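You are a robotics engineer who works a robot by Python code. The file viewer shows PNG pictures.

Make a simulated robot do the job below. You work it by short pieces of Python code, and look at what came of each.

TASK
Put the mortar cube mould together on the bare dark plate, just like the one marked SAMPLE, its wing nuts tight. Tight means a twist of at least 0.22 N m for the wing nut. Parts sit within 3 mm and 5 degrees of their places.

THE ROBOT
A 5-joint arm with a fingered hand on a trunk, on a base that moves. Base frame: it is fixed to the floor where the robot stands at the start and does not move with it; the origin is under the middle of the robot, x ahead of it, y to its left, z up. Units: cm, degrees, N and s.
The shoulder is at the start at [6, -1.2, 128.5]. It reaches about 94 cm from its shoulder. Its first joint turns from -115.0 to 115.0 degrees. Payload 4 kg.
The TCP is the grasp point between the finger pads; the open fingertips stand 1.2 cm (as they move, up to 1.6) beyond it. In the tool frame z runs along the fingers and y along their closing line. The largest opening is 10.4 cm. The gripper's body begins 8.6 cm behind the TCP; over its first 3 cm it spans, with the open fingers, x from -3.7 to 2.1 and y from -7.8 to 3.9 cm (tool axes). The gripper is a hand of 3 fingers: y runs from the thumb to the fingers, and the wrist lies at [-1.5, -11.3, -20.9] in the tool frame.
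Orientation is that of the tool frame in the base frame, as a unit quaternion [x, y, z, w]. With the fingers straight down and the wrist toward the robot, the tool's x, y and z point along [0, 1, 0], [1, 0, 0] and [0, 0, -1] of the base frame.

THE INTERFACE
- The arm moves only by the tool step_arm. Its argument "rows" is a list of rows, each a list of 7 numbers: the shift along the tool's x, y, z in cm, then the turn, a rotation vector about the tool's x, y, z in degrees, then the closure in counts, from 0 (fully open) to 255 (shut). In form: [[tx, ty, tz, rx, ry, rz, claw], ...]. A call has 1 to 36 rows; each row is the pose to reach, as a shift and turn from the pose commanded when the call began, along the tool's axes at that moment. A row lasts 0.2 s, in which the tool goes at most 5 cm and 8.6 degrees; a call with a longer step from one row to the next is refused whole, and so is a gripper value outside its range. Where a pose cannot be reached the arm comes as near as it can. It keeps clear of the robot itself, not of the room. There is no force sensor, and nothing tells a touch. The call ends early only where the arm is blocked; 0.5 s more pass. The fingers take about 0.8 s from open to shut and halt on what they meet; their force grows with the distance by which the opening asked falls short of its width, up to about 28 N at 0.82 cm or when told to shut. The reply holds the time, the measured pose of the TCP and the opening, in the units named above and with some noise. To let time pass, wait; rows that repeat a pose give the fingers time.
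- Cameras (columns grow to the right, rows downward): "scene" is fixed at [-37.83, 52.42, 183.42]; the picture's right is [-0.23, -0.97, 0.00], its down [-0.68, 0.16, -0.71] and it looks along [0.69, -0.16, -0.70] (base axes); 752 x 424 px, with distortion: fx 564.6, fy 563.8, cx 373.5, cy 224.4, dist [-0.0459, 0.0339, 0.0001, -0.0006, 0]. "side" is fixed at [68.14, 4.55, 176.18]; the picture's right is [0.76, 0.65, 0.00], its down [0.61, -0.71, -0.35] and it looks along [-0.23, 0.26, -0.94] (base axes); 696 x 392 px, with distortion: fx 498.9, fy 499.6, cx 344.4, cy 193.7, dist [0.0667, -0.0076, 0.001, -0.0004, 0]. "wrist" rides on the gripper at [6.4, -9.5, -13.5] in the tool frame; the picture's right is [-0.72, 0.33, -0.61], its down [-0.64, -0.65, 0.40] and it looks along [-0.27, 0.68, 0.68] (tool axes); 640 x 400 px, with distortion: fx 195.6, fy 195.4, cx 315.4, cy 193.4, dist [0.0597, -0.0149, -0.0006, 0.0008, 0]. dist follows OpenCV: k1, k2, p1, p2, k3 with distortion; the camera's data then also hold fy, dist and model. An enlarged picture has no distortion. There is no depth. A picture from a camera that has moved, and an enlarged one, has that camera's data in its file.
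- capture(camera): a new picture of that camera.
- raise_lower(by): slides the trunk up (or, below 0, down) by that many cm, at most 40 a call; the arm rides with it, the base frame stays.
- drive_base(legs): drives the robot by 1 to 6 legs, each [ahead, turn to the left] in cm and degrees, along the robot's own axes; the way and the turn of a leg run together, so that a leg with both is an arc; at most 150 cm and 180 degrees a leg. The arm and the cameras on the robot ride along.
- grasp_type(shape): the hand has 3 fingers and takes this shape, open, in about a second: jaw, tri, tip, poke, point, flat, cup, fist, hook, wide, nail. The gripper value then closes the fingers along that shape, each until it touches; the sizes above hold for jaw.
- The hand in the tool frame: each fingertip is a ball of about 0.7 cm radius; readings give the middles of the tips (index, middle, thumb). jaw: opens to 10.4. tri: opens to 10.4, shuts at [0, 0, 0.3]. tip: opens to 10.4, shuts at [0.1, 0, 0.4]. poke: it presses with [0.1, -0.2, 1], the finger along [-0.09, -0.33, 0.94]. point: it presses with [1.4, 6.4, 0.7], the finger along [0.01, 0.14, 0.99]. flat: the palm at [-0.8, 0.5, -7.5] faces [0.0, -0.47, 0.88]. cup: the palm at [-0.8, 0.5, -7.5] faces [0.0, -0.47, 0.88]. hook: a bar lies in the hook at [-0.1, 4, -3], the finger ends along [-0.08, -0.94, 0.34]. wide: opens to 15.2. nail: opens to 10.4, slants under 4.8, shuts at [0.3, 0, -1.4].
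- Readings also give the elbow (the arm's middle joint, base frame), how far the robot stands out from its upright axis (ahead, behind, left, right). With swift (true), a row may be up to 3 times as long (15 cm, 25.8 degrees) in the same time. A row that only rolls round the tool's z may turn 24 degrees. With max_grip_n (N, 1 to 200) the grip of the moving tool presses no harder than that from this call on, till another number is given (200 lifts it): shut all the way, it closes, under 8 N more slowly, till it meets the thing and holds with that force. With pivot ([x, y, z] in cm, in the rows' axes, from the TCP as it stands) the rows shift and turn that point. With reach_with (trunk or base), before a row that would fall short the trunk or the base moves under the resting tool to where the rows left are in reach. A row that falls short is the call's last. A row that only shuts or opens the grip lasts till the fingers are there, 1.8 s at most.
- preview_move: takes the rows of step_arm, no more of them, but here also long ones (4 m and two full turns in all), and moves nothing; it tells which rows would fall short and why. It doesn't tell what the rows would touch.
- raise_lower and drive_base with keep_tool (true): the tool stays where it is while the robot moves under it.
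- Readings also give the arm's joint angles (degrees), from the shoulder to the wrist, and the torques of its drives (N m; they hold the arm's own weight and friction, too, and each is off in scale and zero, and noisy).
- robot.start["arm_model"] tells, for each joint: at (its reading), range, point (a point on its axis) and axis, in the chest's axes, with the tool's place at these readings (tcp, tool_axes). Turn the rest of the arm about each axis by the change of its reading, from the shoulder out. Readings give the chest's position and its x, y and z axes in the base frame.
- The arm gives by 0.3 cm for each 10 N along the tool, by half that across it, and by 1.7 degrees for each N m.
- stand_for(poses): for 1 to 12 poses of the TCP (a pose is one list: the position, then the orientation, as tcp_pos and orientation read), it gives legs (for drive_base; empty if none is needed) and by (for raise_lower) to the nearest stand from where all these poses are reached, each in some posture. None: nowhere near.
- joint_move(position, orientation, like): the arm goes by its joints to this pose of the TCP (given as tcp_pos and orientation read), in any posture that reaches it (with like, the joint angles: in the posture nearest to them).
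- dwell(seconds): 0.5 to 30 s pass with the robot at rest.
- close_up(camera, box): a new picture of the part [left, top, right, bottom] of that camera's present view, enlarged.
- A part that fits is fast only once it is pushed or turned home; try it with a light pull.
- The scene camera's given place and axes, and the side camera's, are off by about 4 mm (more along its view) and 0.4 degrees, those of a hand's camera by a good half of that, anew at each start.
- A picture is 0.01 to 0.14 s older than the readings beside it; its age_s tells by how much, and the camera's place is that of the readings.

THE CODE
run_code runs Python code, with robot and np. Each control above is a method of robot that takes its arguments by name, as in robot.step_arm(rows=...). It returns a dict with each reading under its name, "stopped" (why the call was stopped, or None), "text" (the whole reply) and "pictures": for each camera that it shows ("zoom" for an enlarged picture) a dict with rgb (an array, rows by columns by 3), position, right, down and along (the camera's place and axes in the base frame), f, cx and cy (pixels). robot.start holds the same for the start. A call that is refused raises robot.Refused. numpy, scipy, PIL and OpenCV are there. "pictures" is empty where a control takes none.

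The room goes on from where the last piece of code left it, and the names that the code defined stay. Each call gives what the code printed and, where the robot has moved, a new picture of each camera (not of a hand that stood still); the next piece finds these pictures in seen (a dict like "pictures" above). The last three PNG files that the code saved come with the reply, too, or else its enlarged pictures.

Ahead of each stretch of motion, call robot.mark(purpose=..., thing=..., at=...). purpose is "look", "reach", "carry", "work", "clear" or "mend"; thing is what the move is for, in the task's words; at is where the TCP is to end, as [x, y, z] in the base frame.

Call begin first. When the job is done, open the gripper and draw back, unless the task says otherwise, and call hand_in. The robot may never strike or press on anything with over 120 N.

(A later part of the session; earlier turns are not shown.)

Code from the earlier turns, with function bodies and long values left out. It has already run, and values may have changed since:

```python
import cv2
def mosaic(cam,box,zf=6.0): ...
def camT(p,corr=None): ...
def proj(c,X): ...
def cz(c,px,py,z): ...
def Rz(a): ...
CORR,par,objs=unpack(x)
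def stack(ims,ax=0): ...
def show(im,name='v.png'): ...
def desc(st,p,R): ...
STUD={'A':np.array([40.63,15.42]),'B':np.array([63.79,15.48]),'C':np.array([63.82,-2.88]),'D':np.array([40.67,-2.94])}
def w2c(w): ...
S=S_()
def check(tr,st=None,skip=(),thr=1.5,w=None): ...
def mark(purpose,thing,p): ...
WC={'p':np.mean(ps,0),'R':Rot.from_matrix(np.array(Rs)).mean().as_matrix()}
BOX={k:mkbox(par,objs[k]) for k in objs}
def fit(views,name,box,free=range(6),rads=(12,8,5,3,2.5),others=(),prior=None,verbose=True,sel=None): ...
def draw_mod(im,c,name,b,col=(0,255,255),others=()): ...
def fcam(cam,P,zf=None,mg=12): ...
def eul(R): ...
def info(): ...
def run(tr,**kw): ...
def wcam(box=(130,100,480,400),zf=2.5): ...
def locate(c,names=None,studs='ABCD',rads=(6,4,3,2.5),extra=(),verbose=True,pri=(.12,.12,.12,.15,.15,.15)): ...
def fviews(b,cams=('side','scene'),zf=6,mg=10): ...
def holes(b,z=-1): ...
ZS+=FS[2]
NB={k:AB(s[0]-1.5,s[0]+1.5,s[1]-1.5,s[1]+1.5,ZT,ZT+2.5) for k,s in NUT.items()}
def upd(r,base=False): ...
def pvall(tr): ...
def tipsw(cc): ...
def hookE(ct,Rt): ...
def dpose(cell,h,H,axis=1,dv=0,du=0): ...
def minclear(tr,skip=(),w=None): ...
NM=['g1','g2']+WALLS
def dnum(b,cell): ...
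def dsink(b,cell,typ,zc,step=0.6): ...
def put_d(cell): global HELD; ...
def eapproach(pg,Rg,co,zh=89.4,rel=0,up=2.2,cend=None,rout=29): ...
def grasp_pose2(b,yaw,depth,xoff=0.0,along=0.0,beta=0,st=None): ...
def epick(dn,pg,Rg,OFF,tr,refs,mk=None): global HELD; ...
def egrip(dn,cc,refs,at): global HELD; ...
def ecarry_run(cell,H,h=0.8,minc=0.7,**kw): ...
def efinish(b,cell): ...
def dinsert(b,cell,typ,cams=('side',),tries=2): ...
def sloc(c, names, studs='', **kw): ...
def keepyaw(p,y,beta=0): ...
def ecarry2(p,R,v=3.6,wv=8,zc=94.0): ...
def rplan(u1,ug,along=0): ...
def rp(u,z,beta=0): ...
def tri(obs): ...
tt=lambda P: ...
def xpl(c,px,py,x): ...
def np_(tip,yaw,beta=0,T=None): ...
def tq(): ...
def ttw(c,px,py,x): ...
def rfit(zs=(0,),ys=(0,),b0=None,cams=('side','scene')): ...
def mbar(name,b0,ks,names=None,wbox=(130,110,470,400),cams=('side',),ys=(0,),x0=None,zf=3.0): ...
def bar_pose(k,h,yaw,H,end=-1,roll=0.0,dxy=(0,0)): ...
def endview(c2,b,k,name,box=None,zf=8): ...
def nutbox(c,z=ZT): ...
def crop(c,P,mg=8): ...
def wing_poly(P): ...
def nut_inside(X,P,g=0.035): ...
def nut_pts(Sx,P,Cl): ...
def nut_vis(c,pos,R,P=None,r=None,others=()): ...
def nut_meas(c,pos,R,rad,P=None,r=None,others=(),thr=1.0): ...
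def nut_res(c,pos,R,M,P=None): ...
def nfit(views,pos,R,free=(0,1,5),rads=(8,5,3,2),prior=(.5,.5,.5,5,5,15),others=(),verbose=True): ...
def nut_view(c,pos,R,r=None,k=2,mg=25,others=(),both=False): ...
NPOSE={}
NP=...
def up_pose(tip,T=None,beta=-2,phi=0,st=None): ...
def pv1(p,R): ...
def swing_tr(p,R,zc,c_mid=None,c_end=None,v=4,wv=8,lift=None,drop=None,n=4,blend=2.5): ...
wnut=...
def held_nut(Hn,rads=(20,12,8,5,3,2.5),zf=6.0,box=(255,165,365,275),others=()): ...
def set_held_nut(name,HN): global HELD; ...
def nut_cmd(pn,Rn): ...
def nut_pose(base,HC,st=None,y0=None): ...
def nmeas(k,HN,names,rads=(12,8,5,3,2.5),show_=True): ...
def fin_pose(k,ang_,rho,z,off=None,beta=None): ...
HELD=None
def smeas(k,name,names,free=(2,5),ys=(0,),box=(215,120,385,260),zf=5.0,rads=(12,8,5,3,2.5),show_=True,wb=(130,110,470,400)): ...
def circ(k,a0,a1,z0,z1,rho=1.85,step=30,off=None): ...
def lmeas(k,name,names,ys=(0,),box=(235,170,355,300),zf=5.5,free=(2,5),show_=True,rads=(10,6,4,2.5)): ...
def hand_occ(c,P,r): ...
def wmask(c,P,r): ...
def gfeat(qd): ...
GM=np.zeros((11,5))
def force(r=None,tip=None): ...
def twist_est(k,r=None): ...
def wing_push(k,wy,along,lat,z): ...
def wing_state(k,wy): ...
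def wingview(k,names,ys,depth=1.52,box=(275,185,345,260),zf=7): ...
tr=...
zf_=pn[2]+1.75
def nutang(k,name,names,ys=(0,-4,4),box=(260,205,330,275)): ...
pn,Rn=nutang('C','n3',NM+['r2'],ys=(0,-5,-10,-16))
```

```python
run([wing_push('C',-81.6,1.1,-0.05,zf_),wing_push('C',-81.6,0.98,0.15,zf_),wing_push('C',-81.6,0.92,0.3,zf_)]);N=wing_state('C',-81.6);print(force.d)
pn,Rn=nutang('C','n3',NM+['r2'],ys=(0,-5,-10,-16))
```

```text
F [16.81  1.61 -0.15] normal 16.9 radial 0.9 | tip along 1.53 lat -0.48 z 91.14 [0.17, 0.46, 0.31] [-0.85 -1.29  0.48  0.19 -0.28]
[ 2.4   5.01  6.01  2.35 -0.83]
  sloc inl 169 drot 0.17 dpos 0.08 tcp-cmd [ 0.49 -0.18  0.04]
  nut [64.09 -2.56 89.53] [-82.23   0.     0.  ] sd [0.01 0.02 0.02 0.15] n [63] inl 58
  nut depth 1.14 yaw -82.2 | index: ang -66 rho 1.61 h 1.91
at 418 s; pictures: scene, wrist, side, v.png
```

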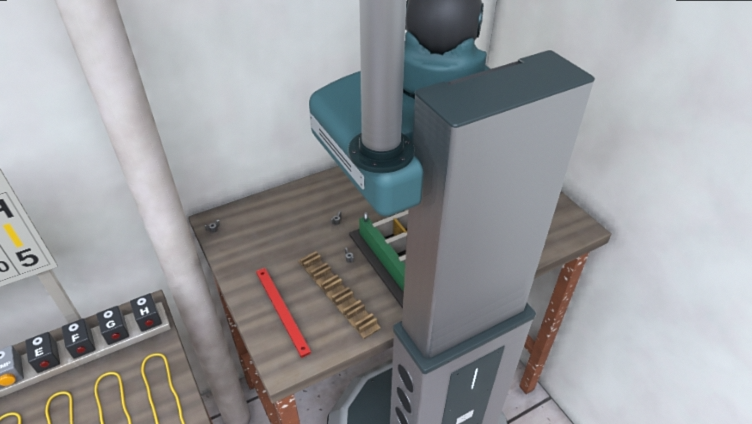

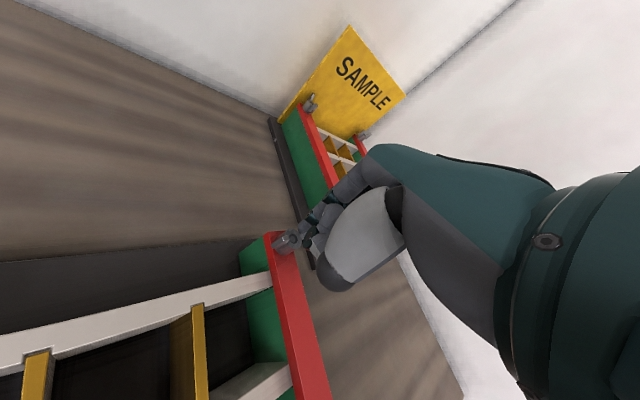

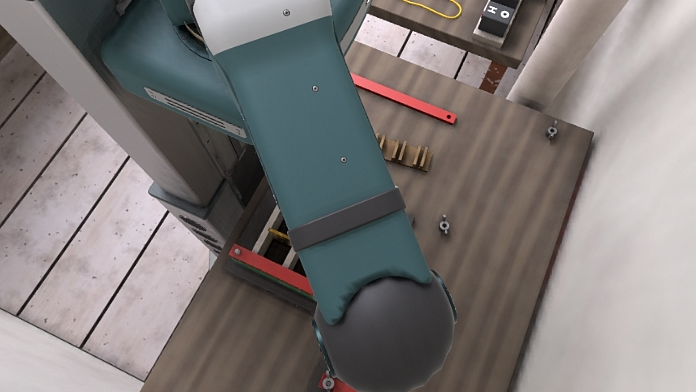

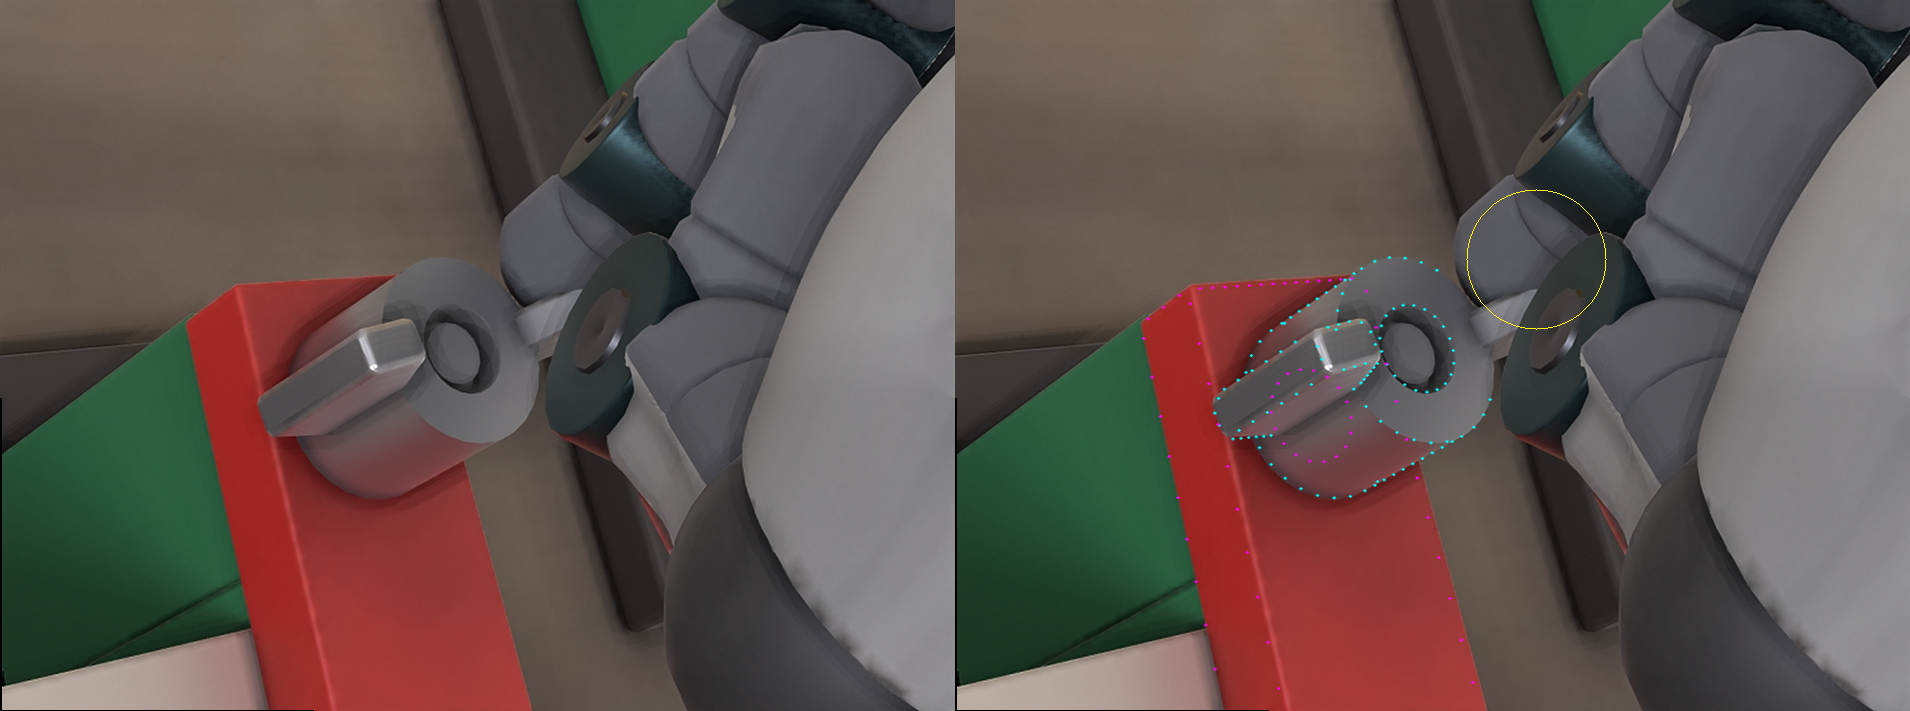

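```python
print(GM.round(2).T)
for t_ in(343.8,345.3,351.6,352.3,353.8,355.3):
    l=[l for l in S.log if abs(l['time_s']-t_)<0.01][0];F=force(l,tip=np.array([0.1,0,-1.0]))[0];print(t_,F,force.d,force.res)
def stud_in_hub(c,pn,Rn,depths=(1.3,1.4,1.5)):
    q=proj(c,(pn+Rn@[0,0,NP[1]])[None])[0];ppc=np.linalg.norm(proj(c,(pn+Rn@[0,0,NP[1]]+0.1*c['R'][0])[None])[0]-q)/0.1;h=int(ppc*0.7);x,y=q.astype(int);k=300/(2*h);ims=[]
    for d in depths:
        im=cv2.resize(c['rgb'][y-h:y+h,x-h:x+h],(300,300),interpolation=cv2.INTER_CUBIC);im=np.clip((im.astype(float)-30)*2,0,255).astype(np.uint8)
        for rr,zz,col in((0.3,d,(255,255,0)),(NP[2],NP[1],(0,255,255))):
            for p_ in proj(c,pn+np.array([[rr*np.cos(a),rr*np.sin(a),zz] for a in np.arange(0,6.28,0.3)])@Rn.T): cv2.circle(im,tuple(np.round(((p_-[x-h,y-h]+0.5)*k-0.5)*16).astype(int)),16,col,-1,cv2.LINE_AA,4)
        ims.append(im)
    return np.hstack(ims)
show(stud_in_hub(lmeas.c,pn,Rn,(1.3,1.38,1.46,1.54)))
pf,Rf=nfit([(lmeas.c,S.r)],np.array([*STUD['C'],89.25]),Rn,free=(2,5),rads=(6,4,3));print(ZS-pf[2])
```

```text
[[ 0.    0.    0.    0.    0.    0.    0.    0.    0.    0.   -0.4 ]
 [-7.8  -2.74 -5.86 -1.18 -0.6  -1.15 -0.11 -0.03  0.    0.   -7.38]
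 [ 0.    0.   -8.56  0.75 -1.88 -1.05  0.41 -0.09  0.    0.   -0.05]
 [ 0.    0.    0.    0.   -1.86  0.64 -0.28  0.01  0.    0.    0.72]
 [ 0.    0.    0.    0.    0.    0.    0.    0.    0.03  0.22 -0.  ]]
343.8 [-0.07  0.02 -3.64] [ 0.06 -1.76 -0.61 -0.49  0.1 ] [ 0.04  0.03 -0.01  0.01  0.03]
345.3 [-1.14 -0.57 -1.15] [-0.02 -1.3  -0.86 -0.4   0.07] [ 0.02  0.06 -0.   -0.01  0.02]
351.6 [-1.63 -0.46 -2.81] [-0.24  0.09 -0.05 -0.55  0.11] [ 0.06  0.72 -0.34 -0.13  0.02]
352.3 [-0.86 -0.28 -3.56] [-0.05 -0.47  0.33 -0.52  0.13] [ 0.11  0.22 -0.12 -0.02  0.04]
353.8 [ 3.16  0.63 -3.1 ] [ 0.44 -0.41  0.81 -0.29 -0.05] [-0.1  -0.22  0.13  0.02 -0.04]
355.3 [-1.43 -0.9  -4.18] [-0.29 -0.72  0.7  -0.52  0.12] [ 0.03 -0.11  0.07  0.03  0.01]
  nut [64.17 -2.72 89.3 ] [-81.85   0.     0.  ] sd [0.01 0.12] n [42] inl 29
1.3650898652020373
at 418 s; pictures: v.png
```

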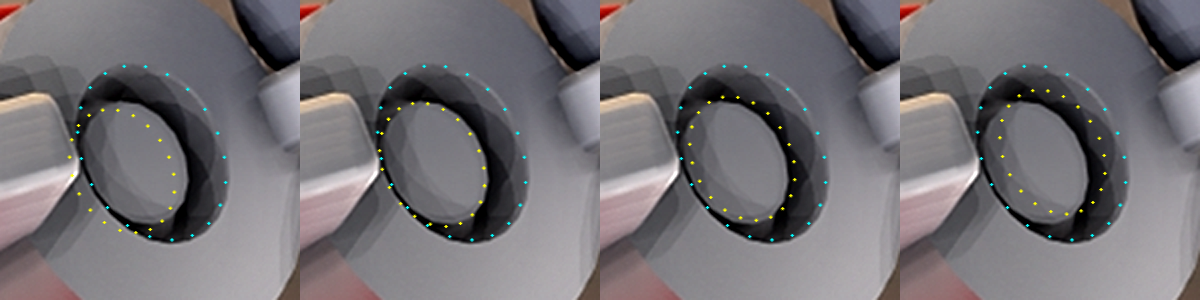

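```python
a=mosaic('wrist',[295,85,335,120],14);b_=mosaic('wrist',[350,120,380,148],14)
show(stack([a['rgb'],b_['rgb']],1),'a.png')
cz_=wcam((262,222,312,268),14);im=np.clip((cz_['rgb'].astype(float)-20)*1.6,0,255).astype(np.uint8);show(im,'b.png')
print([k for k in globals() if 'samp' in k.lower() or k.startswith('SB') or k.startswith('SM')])
```

```text
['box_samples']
at 418 s; pictures: a.png, b.png
```

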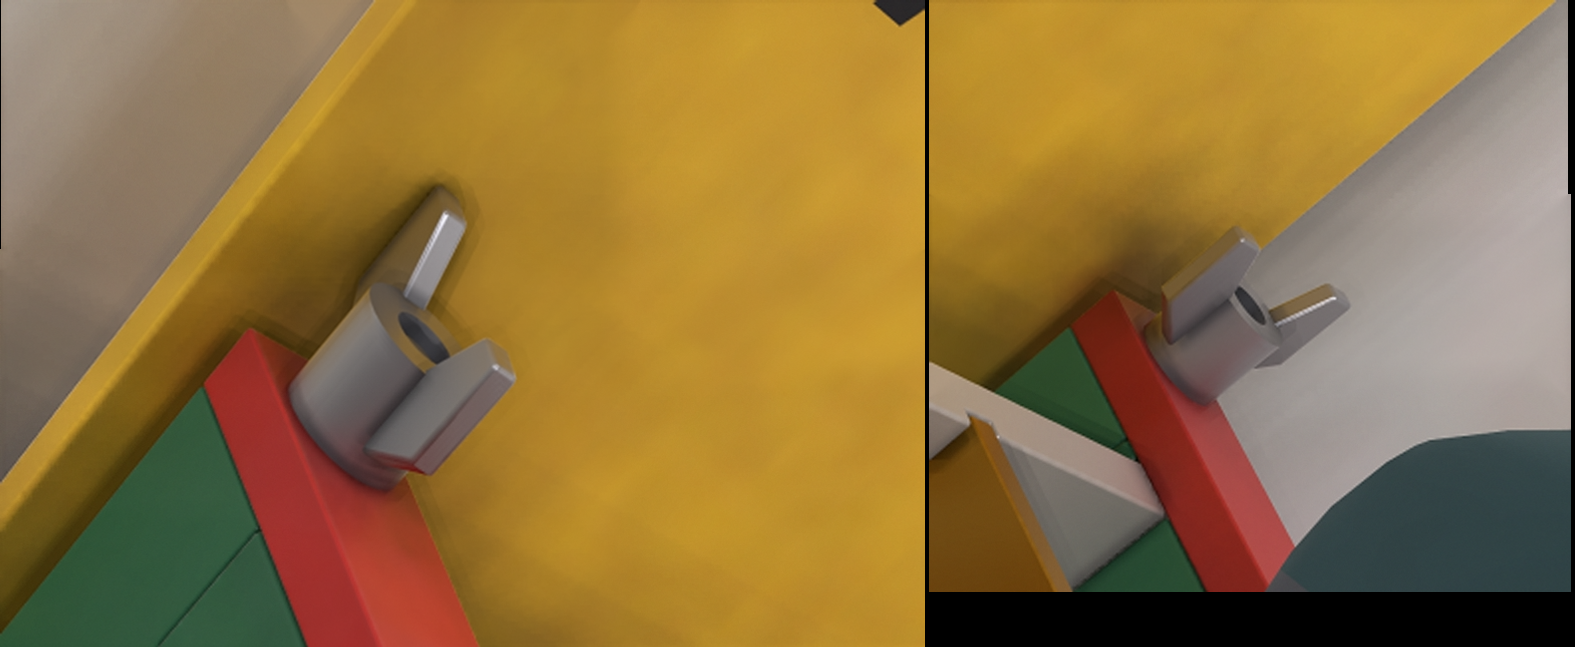

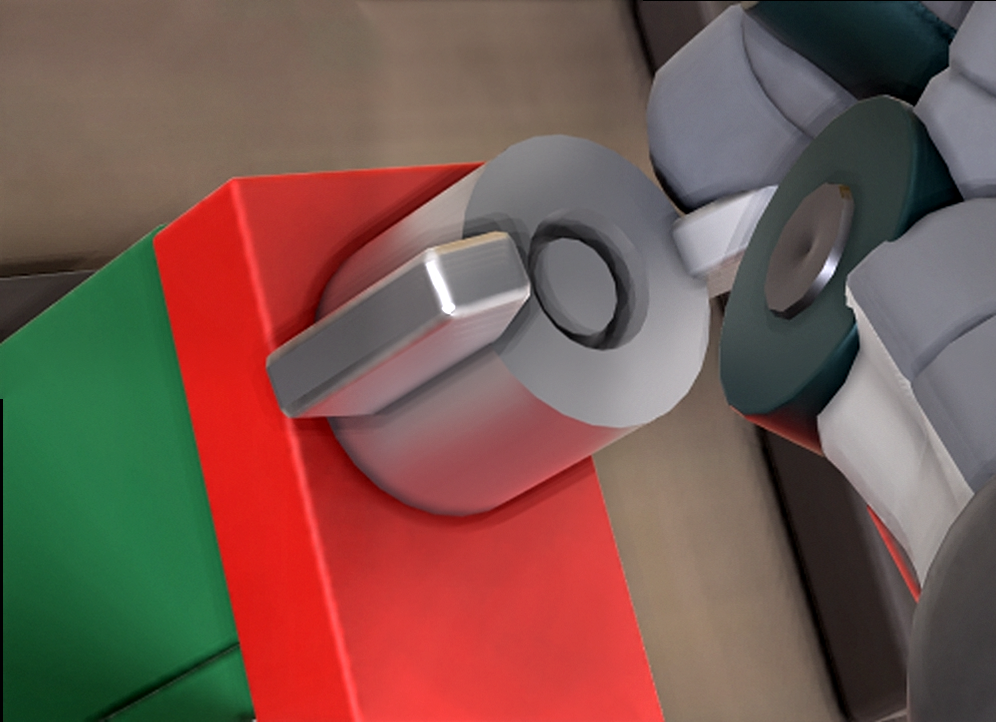

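```python
CZC=dict(c=lmeas.c,big=cz_,pn=pn,Rn=Rn)
mark('clear','wing nut',S.p+[0,0,4])
tr=[wing_push('C',-81.6,1.3,-0.5,zf_),wing_push('C',-81.6,1.6,-1.1,zf_+0.3),wing_push('C',-81.6,1.7,-1.4,zf_+2.0),wing_push('C',-81.6,1.7,-1.8,zf_+4.0)]
run(tr);r=robot.grasp_type(shape='nail');upd(r);S.c=0
NPOSE['n3']=(np.array([*STUD['C'],ZS-1.4]),Rz(-81.8));NB['n3']=(np.array([*STUD['C'],ZS-0.15]),Rz(-81.8),(3.8,1.8,2.5))
OFF=np.array([-0.06,0.05,-0.03])
pg,Rg=up_pose(NPOSE['n4'][0]+[0,0,1.0]-OFF)
tr=swing_tr(pg+[0,0,0.5],Rg,[S.p[2]+0.3,95,93.5,90.5,86.2],w2c(6),w2c(3.0))
print(check(tr,thr=1.5),pvall(tr))
mark('reach','wing nut',pg)
if pvall(tr).startswith('every'):
    run(tr,max_grip_n=10);info()
    c,(pn,Rn)=wnut(*NPOSE['n4'],free=(0,1,2,5),prior=(.3,.3,.1,5,5,15))
    h=c['tR'].T@(pn+[0,0,1.0]-c['tp']);print('hub in tool',h,tipsw(c)-pn)
    show(nut_view(c,pn,Rn,c['r'],k=1.2,mg=120,both=True))
    cd=fcam('side',nutbox(STUD['C'],89),6,20);CZC['side']=cd
    pf,Rf=nfit([(cd,None)],*NPOSE['n3'],free=(0,1,5));show(nut_view(cd,pf,Rf,k=3,mg=60,both=True),'b.png')
```

```text
19 rows q [-37.  81.  69. -83.  -0.] [ 39. 101. 131. -28.  -0.] OK {'backwall': (0.5, 11, 16), 'n4': (-0.68, 17, 22), 'table': (-1.01, 18, 22)}
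True every row is in reach
t 424.3 St(43.03,13.12,h=0.22,z=146.9) p [85.59 47.73 82.14] meas-cmd [-0.06 -0.14  0.07] [-0.08 -0.01  0.01] w 3.05 q [-37.2 100.6  69.1 -28.7  -0.1] tq [  0.16 -13.63  -3.88  -0.67   0.07] tips [ 0.21  2.28 -1.45 -0.9  -0.42 -4.65  0.14 -2.25 -1.53]
  nut [85.16 48.26 82.14] [93.89  0.    0.  ] sd [0.04 0.01 0.05 0.42] n [76] inl 61
hub in tool [ 0.72  0.07 -0.92] [[ 2.04  0.93  1.61]
 [ 0.48 -1.66  4.71]
 [-1.51 -1.88  1.53]]
  nut [64.16 -2.72 89.26] [-82.07   0.     0.  ] sd [0.   0.01 0.27] n [104] inl 104
at 424 s; pictures: scene, wrist, side, v.png, b.png
```

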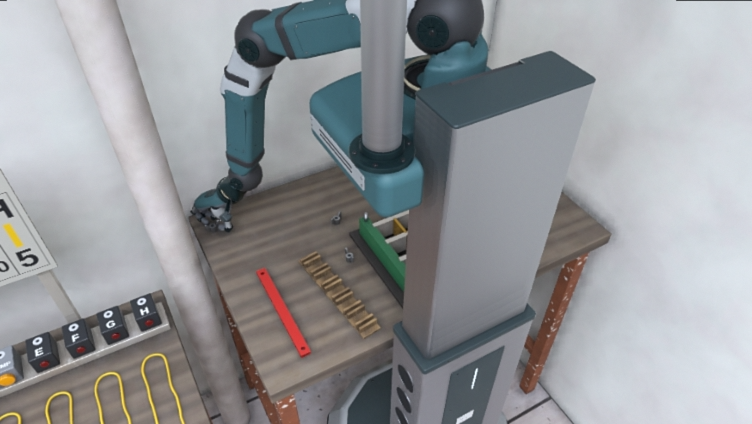

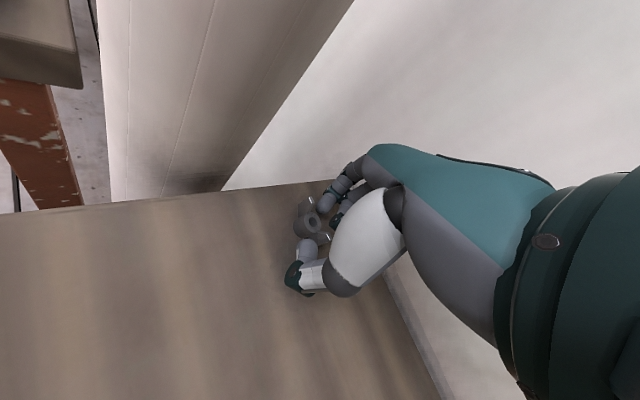

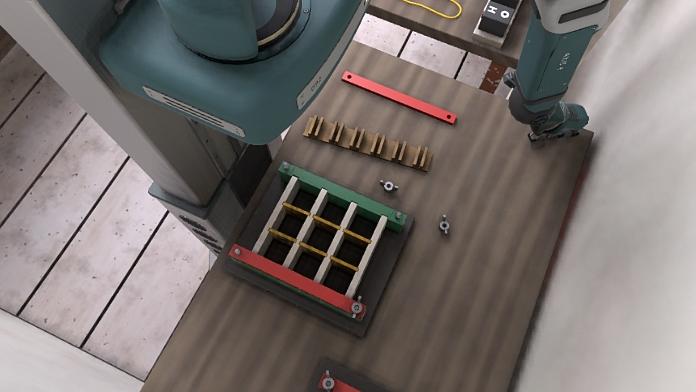

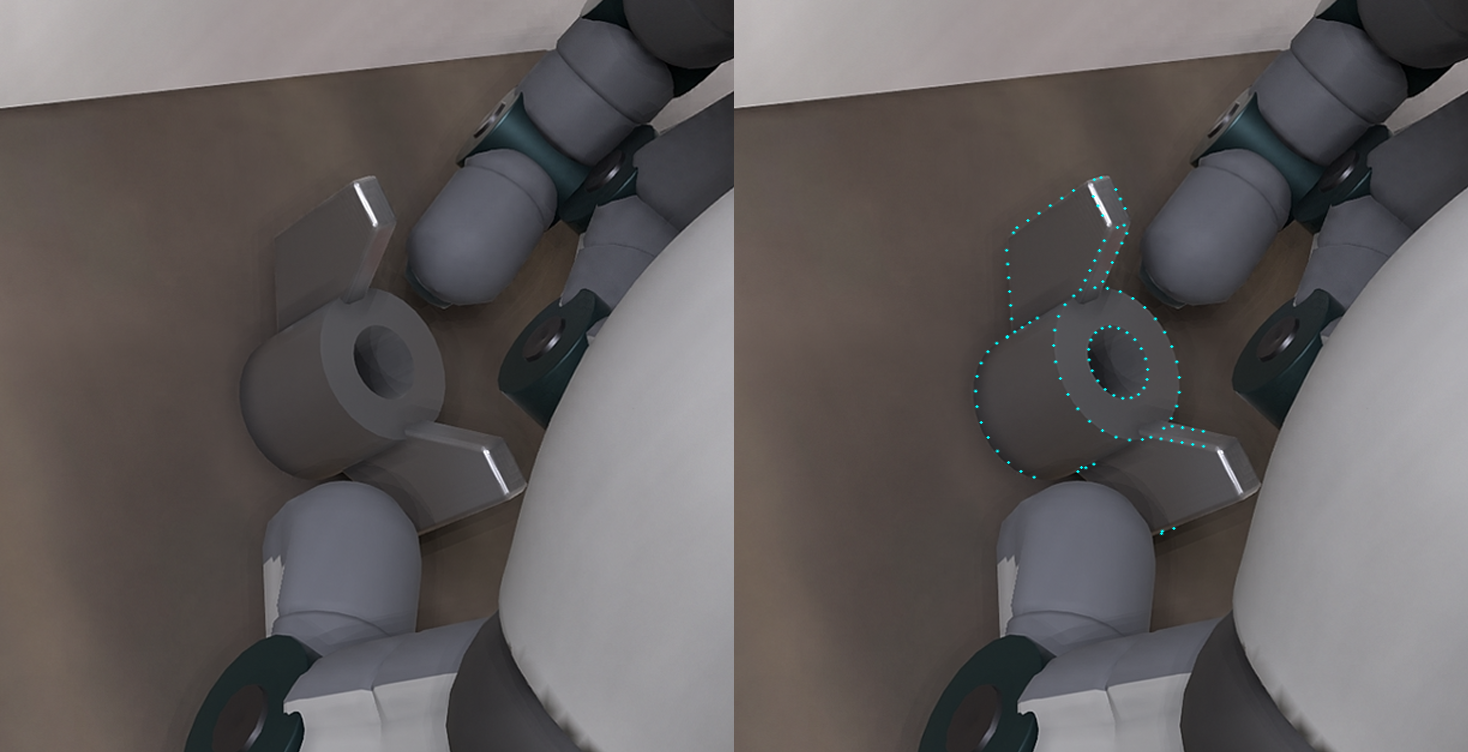

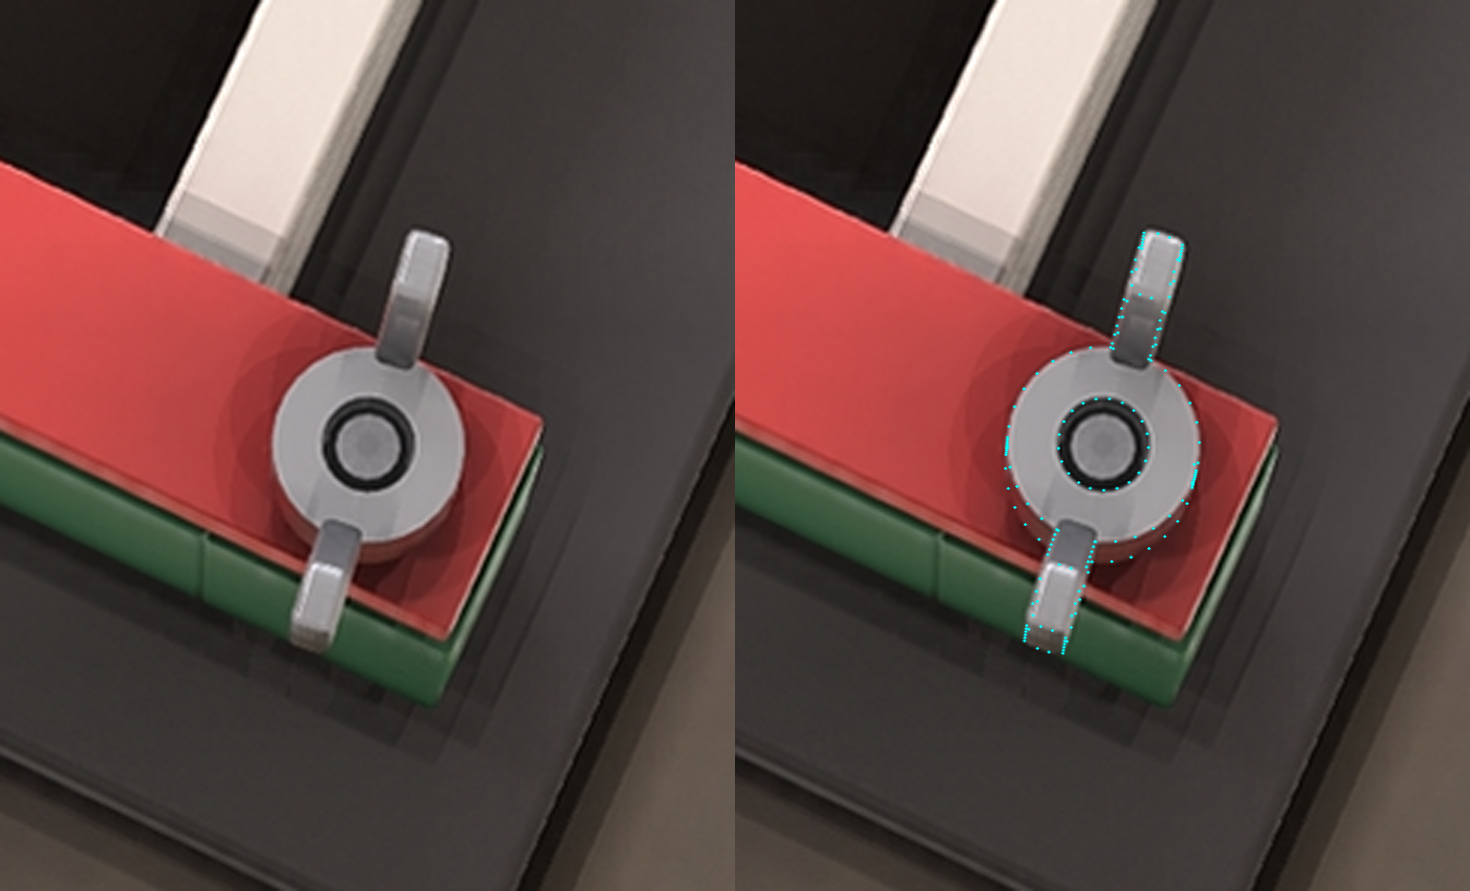

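```python
vs=fviews(BOX['r2'],cams=('side',));br=fit(vs,'r2',BOX['r2'],free=(0,1,5),rads=(5,3,2.5));print(br[0],eul(br[1]),holes(br))
br2=fit(vs,'r2',BOX['r2'],free=(0,1,2,5),rads=(5,3,2.5));print(br2[0])
print('g1',BOX['g1'][0],BOX['g1'][2])
# local fit in the stored wrist picture: camera from bar + green wall edges, then the nut's height
c=dict(CZC['c']);old=BOX['r2'];BOX['r2']=br
c2=locate(c,names=['r2'],studs='',rads=(5,3,2.5),extra=[(np.array([*STUD['C'],90.5]),np.eye(3),(3,3,2.4))],pri=(.05,.05,.05,.1,.1,.1))
pw,Rw=nfit([(c2,c2['r']),(cd,None)],pf,Rf,free=(0,1,2,5),rads=(6,4,3));print('gap',pw[2]-br[0][2]-br[2][2]/2)
cs_=fcam('side',nutbox((65.5,-16.5),89),6,10)
q_=cz(camT(robot.start['pictures']['side'],CORR['side']),328.5,383,90.7);print(q_)
best=None
for y in range(-120,-50,10):
    ps=nfit([(cs_,None)],np.array([*q_[:2],89.1]),Rz(y),verbose=False)
    if best is None or nfit.inl>best[0]: best=(nfit.inl,ps)
print(best[0],best[1][0],eul(best[1][1]));show(stack([nut_view(cs_,*best[1],k=3,mg=30,both=True),nut_view(cd,pf,Rf,k=3,mg=30)],1),'b.png')
im=c2['rgb'].copy();draw_mod(im,c2,'r2',br,(255,0,255))
for zz,col in((89.08,(255,255,0)),(89.26,(0,255,255))):
    for p_ in proj(c2,np.array([[pf[0]+0.9*np.cos(a),pf[1]+0.9*np.sin(a),zz] for a in np.arange(0,6.28,0.15)])): cv2.circle(im,tuple(np.round(p_*16).astype(int)),14,col,-1,cv2.LINE_AA,4)
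show(cv2.resize(im[230:600,150:600],None,fx=2,fy=2),'a.png')
```

```text
fit r2 [0.01 0.07 0.01] sd [0.01 0.   0.03] n [130] med 0.18 inl 128
[52.57 -2.67 88.62] [0.01 0.   0.  ] [array([40.99, -2.67, 88.17]), array([64.15, -2.66, 88.17])]
 fit r2 [0.02 0.04 0.29 0.01] sd [0.01 0.01 0.04 0.02] n [157] med 0.10 inl 153
[52.58 -2.7  88.91]
g1 [52.65 -2.78 85.72] (25.95, 2.19, 4.89)
 locate [0. 0. 0. 0. 0. 0.] {} tcp-cmd [-21.34 -51.56   9.53] [ -0.3   -7.12 -79.18]
  nut [64.16 -2.73 89.31] [-81.99   0.     0.  ] sd [0.   0.   0.01 0.12] n [59, 135] inl 166
gap 0.2318472739115674
[ 64.99 -15.24  90.7 ]
65 [ 64.98 -15.33  89.1 ] [-115.89    0.      0.  ]
at 424 s; pictures: b.png, a.png
```

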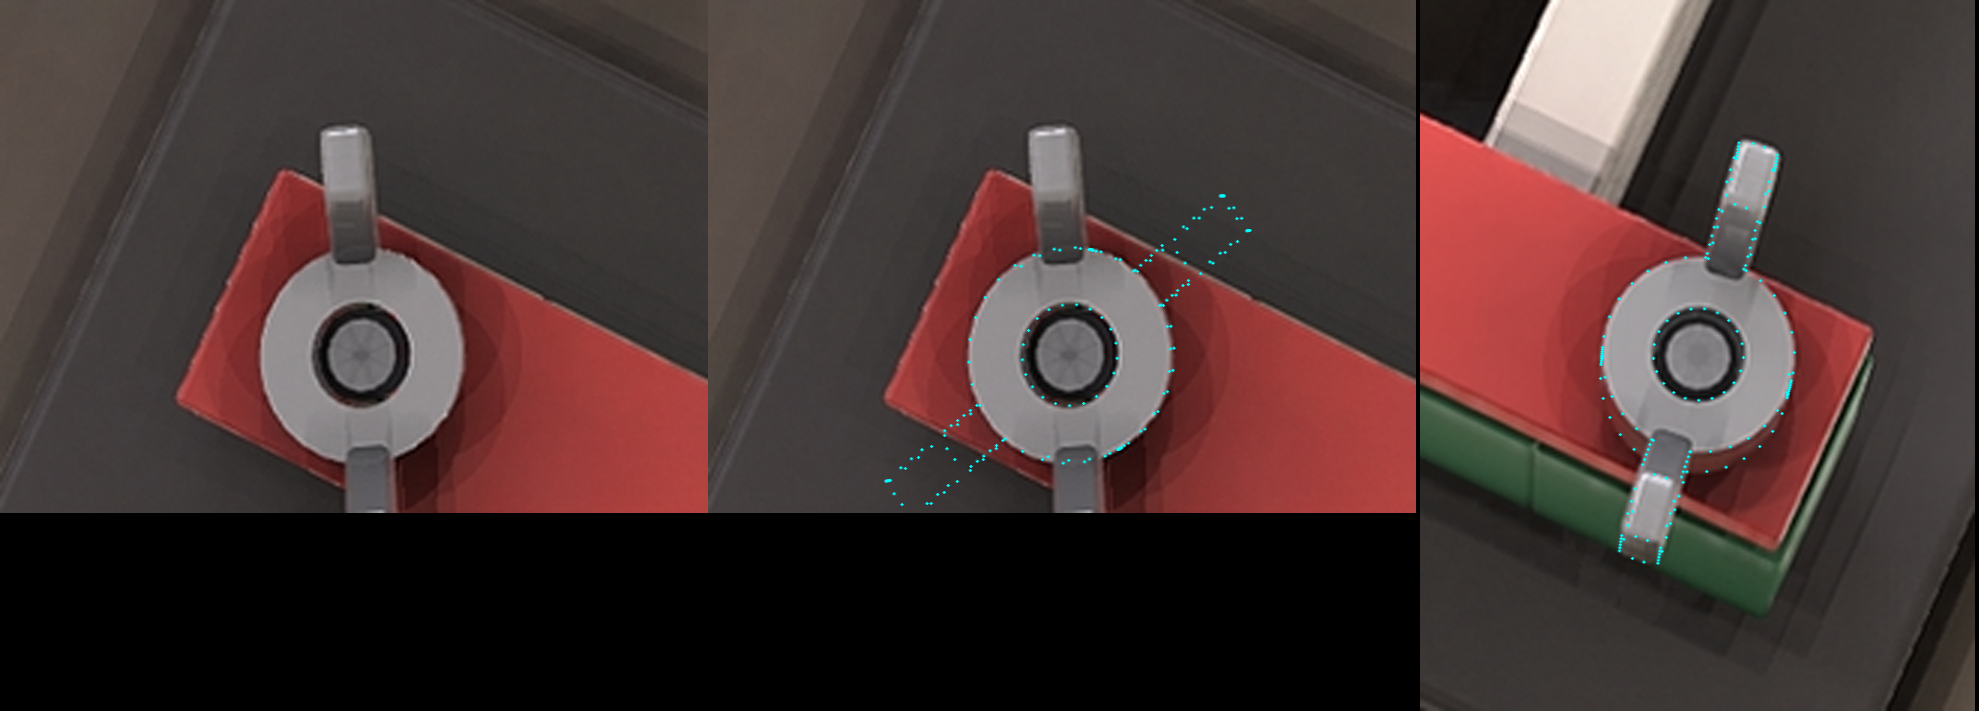

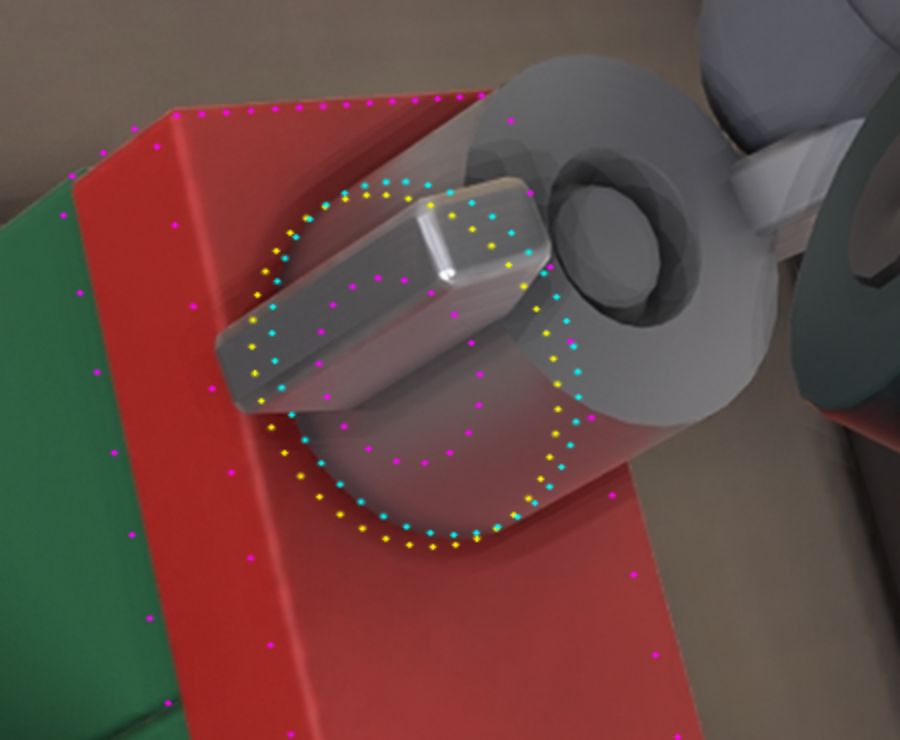

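```python
BOX['r2']=(np.array([52.57,-2.71,88.68]),np.eye(3),BOX['r2'][2])
TG=np.array([0.40,-0.06,-1.52])
d=S.R@(h-TG);print(d)
p,R=up_pose(S.p+d+S.R@TG)
run([(S.p+d*[1,1,0.5],R,w2c(2.9)),(p,R,w2c(2.6)),(p,R,w2c(2.3))]+[(p,R,255)]*4,max_grip_n=10);info()
HN=(np.array([0.42,-0.05,-0.55]),c['tR'].T@Rn)
c,pn,Rn,HN=held_nut(HN)
show(nut_view(c,pn,Rn,c['r'],k=1.2,mg=120,both=True))
```

```text
[-0.07  0.35 -0.6 ]
t 427.1 St(43.03,13.13,h=0.22,z=146.9) p [85.52 48.08 81.54] meas-cmd [ 0.07 -0.07 -0.07] [-0.02  0.09 -0.35] w 1.15 q [-37.5 102.   66.8 -27.7   0.1] tq [ -0.35 -13.59  -4.11  -0.73   0.13] tips [ 0.3   1.28 -1.41 -0.95 -0.26 -5.62  0.36 -1.48 -1.49]
  nut [85.31 48.34 82.24] [167.9    2.51  -0.53] sd [0.07 0.01 0.07 0.63 0.77 0.68] n [41] inl 45
  in tool: base [ 0.38  0.01 -0.51] hub [ 0.41  0.01 -1.51] axis [ 0.03 -0.   -1.  ] world axis [-0.05 -0.    1.  ]
at 427 s; pictures: scene, wrist, side, v.png
```

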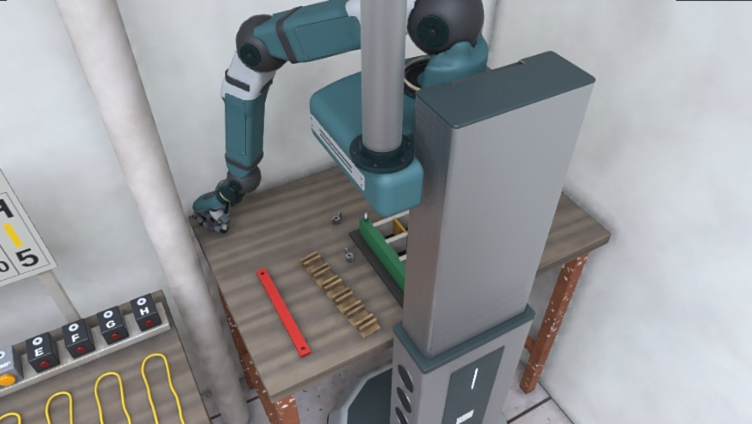

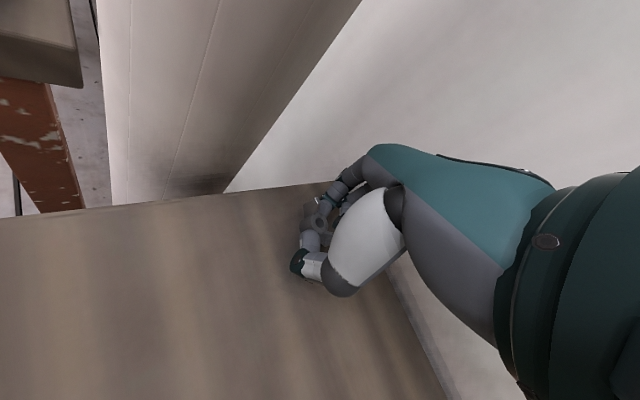

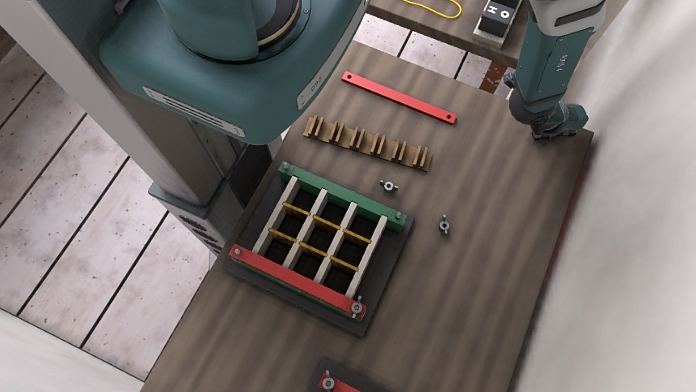

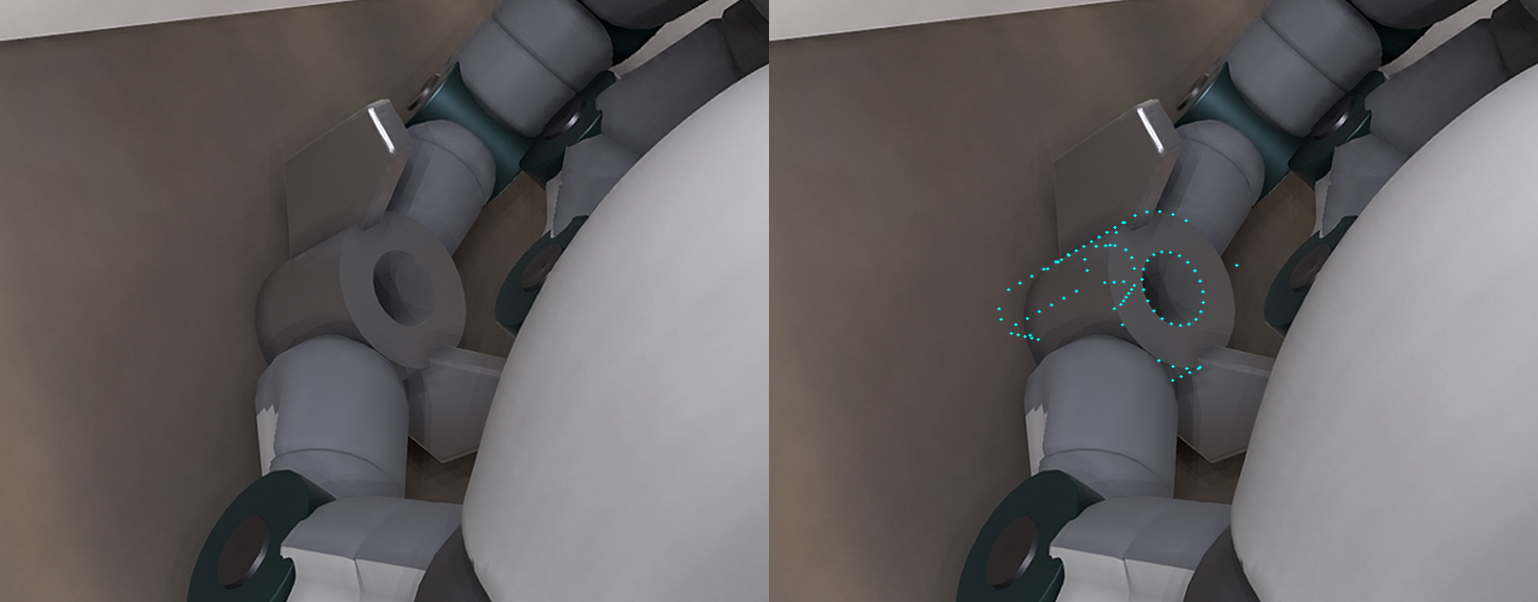

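```python
HN=(np.array([0.42,-0.02,-0.55]),S.R.T@Rz(95))
c,pn,Rn,HN=held_nut(HN);set_held_nut('n4',HN)
OFF=np.array([0.05,0.1,0.0])
HC=(HN[0],HN[1]);p,R=nut_pose(np.array([*STUD['D'],ZS+0.5])-OFF,HC,y0=eul(Rn)[0]-140);print(desc(S.st,p,R))
tr=swing_tr(p,R,[86,90.5,92.8,93,93,93,92.2],255,255,v=3.8,wv=8,n=6)
print(check(tr,thr=1.5,w=1.5),pvall(tr))
mark('carry','wing nut',p-[0,0,1.4])
if pvall(tr).startswith('every'):
    run(tr);info()
    pn,Rn,HN=nmeas('D',HN,NM+['r2'],rads=(20,12,8,5,3,2.5))
```

```text
nut [85.22 48.35 82.28] [96.63 -0.23 -0.9 ] sd [0.04 0.01 0.04 0.35 0.45 0.52] n [60] inl 55
  in tool: base [ 0.44 -0.06 -0.56] hub [ 0.45 -0.04 -1.56] axis [ 0.01  0.02 -1.  ] world axis [-0.02 -0.01  1.  ]
al 38 ro 0 q [105. 106. 131. -94.   0.] wrist [ 41.9   8.9 111.3] wrad 4.3 err 0.00
29 rows q [-38.  81.  69. -95.  -0.] [105. 106. 134. -28.   0.] OK {'table': (-0.65, 0, 22), 'held-table': (0.93, 0), 'backwall': (-0.33, 7, 16), 'sample': (0.8, 20, 12), 'studD': (0.2, 28, 22), 'held-studD': (0.5, 28), 'r2': (0.46, 28, 22), 'g1': (1.43, 28, 22)}
True every row is in reach
t 433.4 St(43.05,13.13,h=0.22,z=146.9) p [40.48 -2.79 90.6 ] meas-cmd [-0.07 -0.01 -0.07] [0.08 0.05 0.12] w 1.15 q [104.8 105.3 130.7 -93.9   0.3] tq [-0.61 -7.65  5.27 -0.64  0.09] tips [ 0.28  1.24 -1.4  -0.87 -0.26 -5.84  0.21 -1.54 -1.48]
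  nut [40.87 -2.62 91.39] [-41.64  -0.29   1.05] sd [0.03 0.03 0.04 0.37 0.29 0.62] n [64] inl 61
  in tool: base [ 0.49 -0.12 -0.67] hub [ 0.48 -0.09 -1.67] axis [-0.01  0.03 -1.  ] world axis [-0.02 -0.01  1.  ]
  sloc inl 217 drot 0.24 dpos 0.11 tcp-cmd [-0.06  0.09  0.09]
  nut base - stud top [-0.05  0.03  0.69] axis [-0.01 -0.01  1.  ] yaw -41.6
at 433 s; pictures: scene, wrist, side, v.png
```

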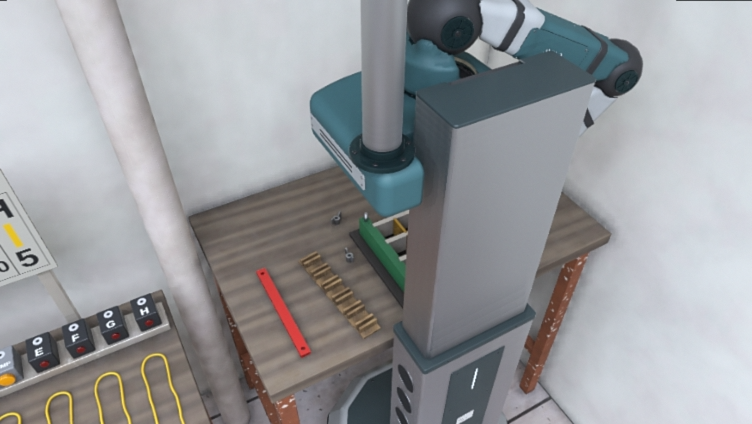

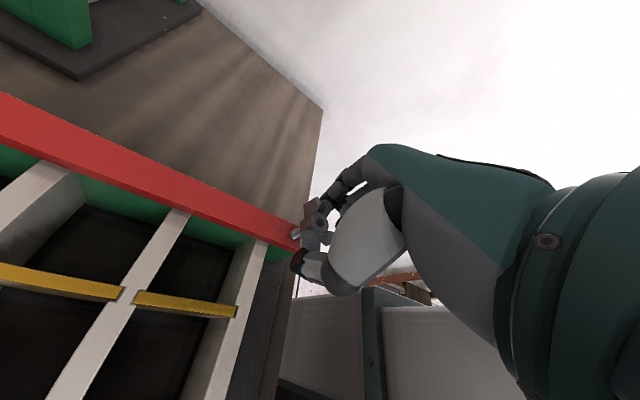

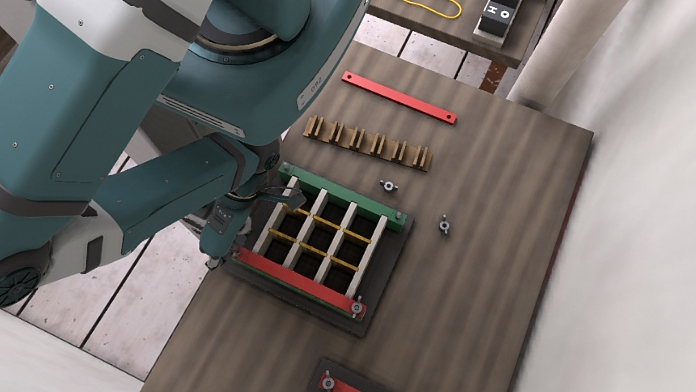

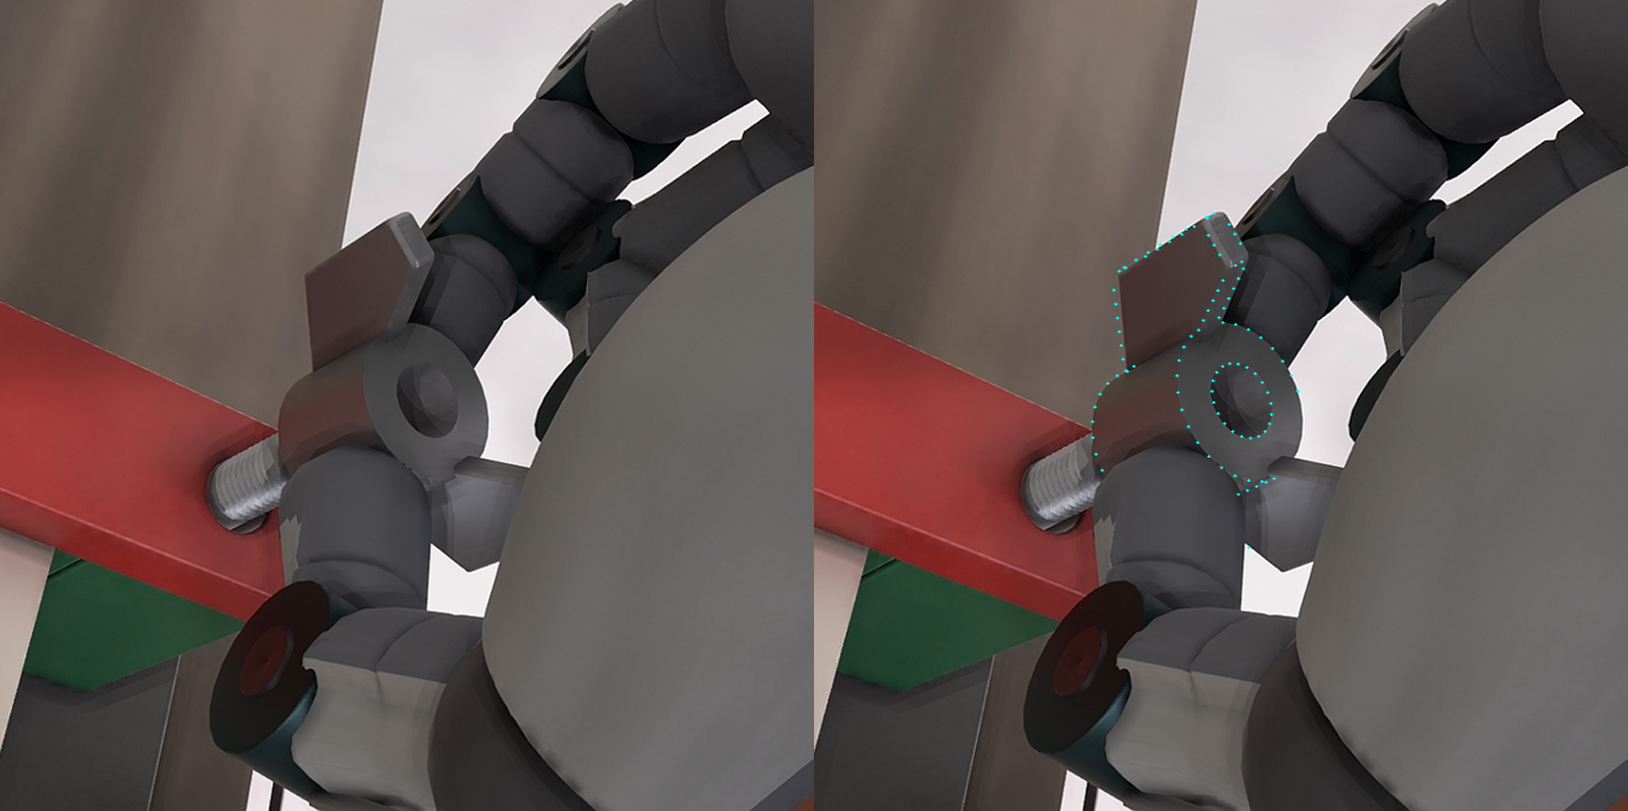

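```python
trD=tr
def fixz(HN,z=-0.54):
    d=HN[0]+HN[1][:,2]*1.2-WC['p'];return (HN[0]+d*(z-HN[0][2])/d[2],HN[1])
def nmeas(k,HN,names,rads=(12,8,5,3,2.5),show_=True,z=-0.54):
    c,_,_,H0=held_nut(HN,rads=rads);HN=fixz(H0,z);set_held_nut(HELD[0],HN)
    cb=wcam((130,110,470,400),3.0);cc=sloc(cb,names,k)
    pn=cc['tp']+cc['tR']@HN[0];Rn=cc['tR']@HN[1];print('  nut base - stud top',pn-[*STUD[k],ZS],'axis',Rn[:,2],'yaw %.1f'%eul(Rn)[0],'F',force(tip=HN[0])[0])
    nmeas.c=c;nmeas.cc=cc
    if show_: show(nut_view(c,c['tp']+c['tR']@H0[0],c['tR']@H0[1],c['r'],k=1.2,mg=140,both=True))
    return pn,Rn,HN
pn,Rn,HN=nmeas('D',HN,NM+['r2'],show_=False)
def nut_goto(k,pn,Rn,hs):
    HC=nut_cmd(pn,Rn);return [(*nut_pose([*STUD[k],ZS+h],HC),255) for h in hs]
run(nut_goto('D',pn,Rn,(0.3,0.17)));pn,Rn,HN=nmeas('D',HN,NM+['r2'])
c=nmeas.c
cd=fcam('side',nutbox(STUD['D'],ZS),6,25);show(nut_view(cd,pn,Rn,k=2.5,mg=100,both=True),'b.png')
```

```text
nut [40.8  -2.68 91.32] [-43.68  -0.08   0.51] sd [0.03 0.03 0.04 0.37 0.33 0.58] n [61] inl 56
  in tool: base [ 0.44 -0.04 -0.6 ] hub [ 0.44 -0.02 -1.59] axis [-0.    0.02 -1.  ] world axis [-0.01 -0.    1.  ]
  sloc inl 218 drot 0.24 dpos 0.11 tcp-cmd [-0.06  0.09  0.09]
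  nut base - stud top [-0.15 -0.06  0.57] axis [-0.01 -0.01  1.  ] yaw -43.6 F [-0.19  0.04  0.71]
  nut [41.03 -2.73 90.95] [-43.18  -0.21  -0.15] sd [0.03 0.04 0.05 0.42 0.39 0.67] n [53] inl 50
  in tool: base [ 0.44 -0.06 -0.61] hub [ 0.44 -0.03 -1.61] axis [-0.    0.02 -1.  ] world axis [-0.    0.01  1.  ]
  sloc inl 205 drot 0.38 dpos 0.08 tcp-cmd [-0.09  0.1   0.1 ]
  nut base - stud top [-0.04  0.01  0.19] axis [ 0. -0.  1.] yaw -43.2 F [-1.57  0.97  0.35]
at 434 s; pictures: scene, wrist, side, v.png, b.png
```

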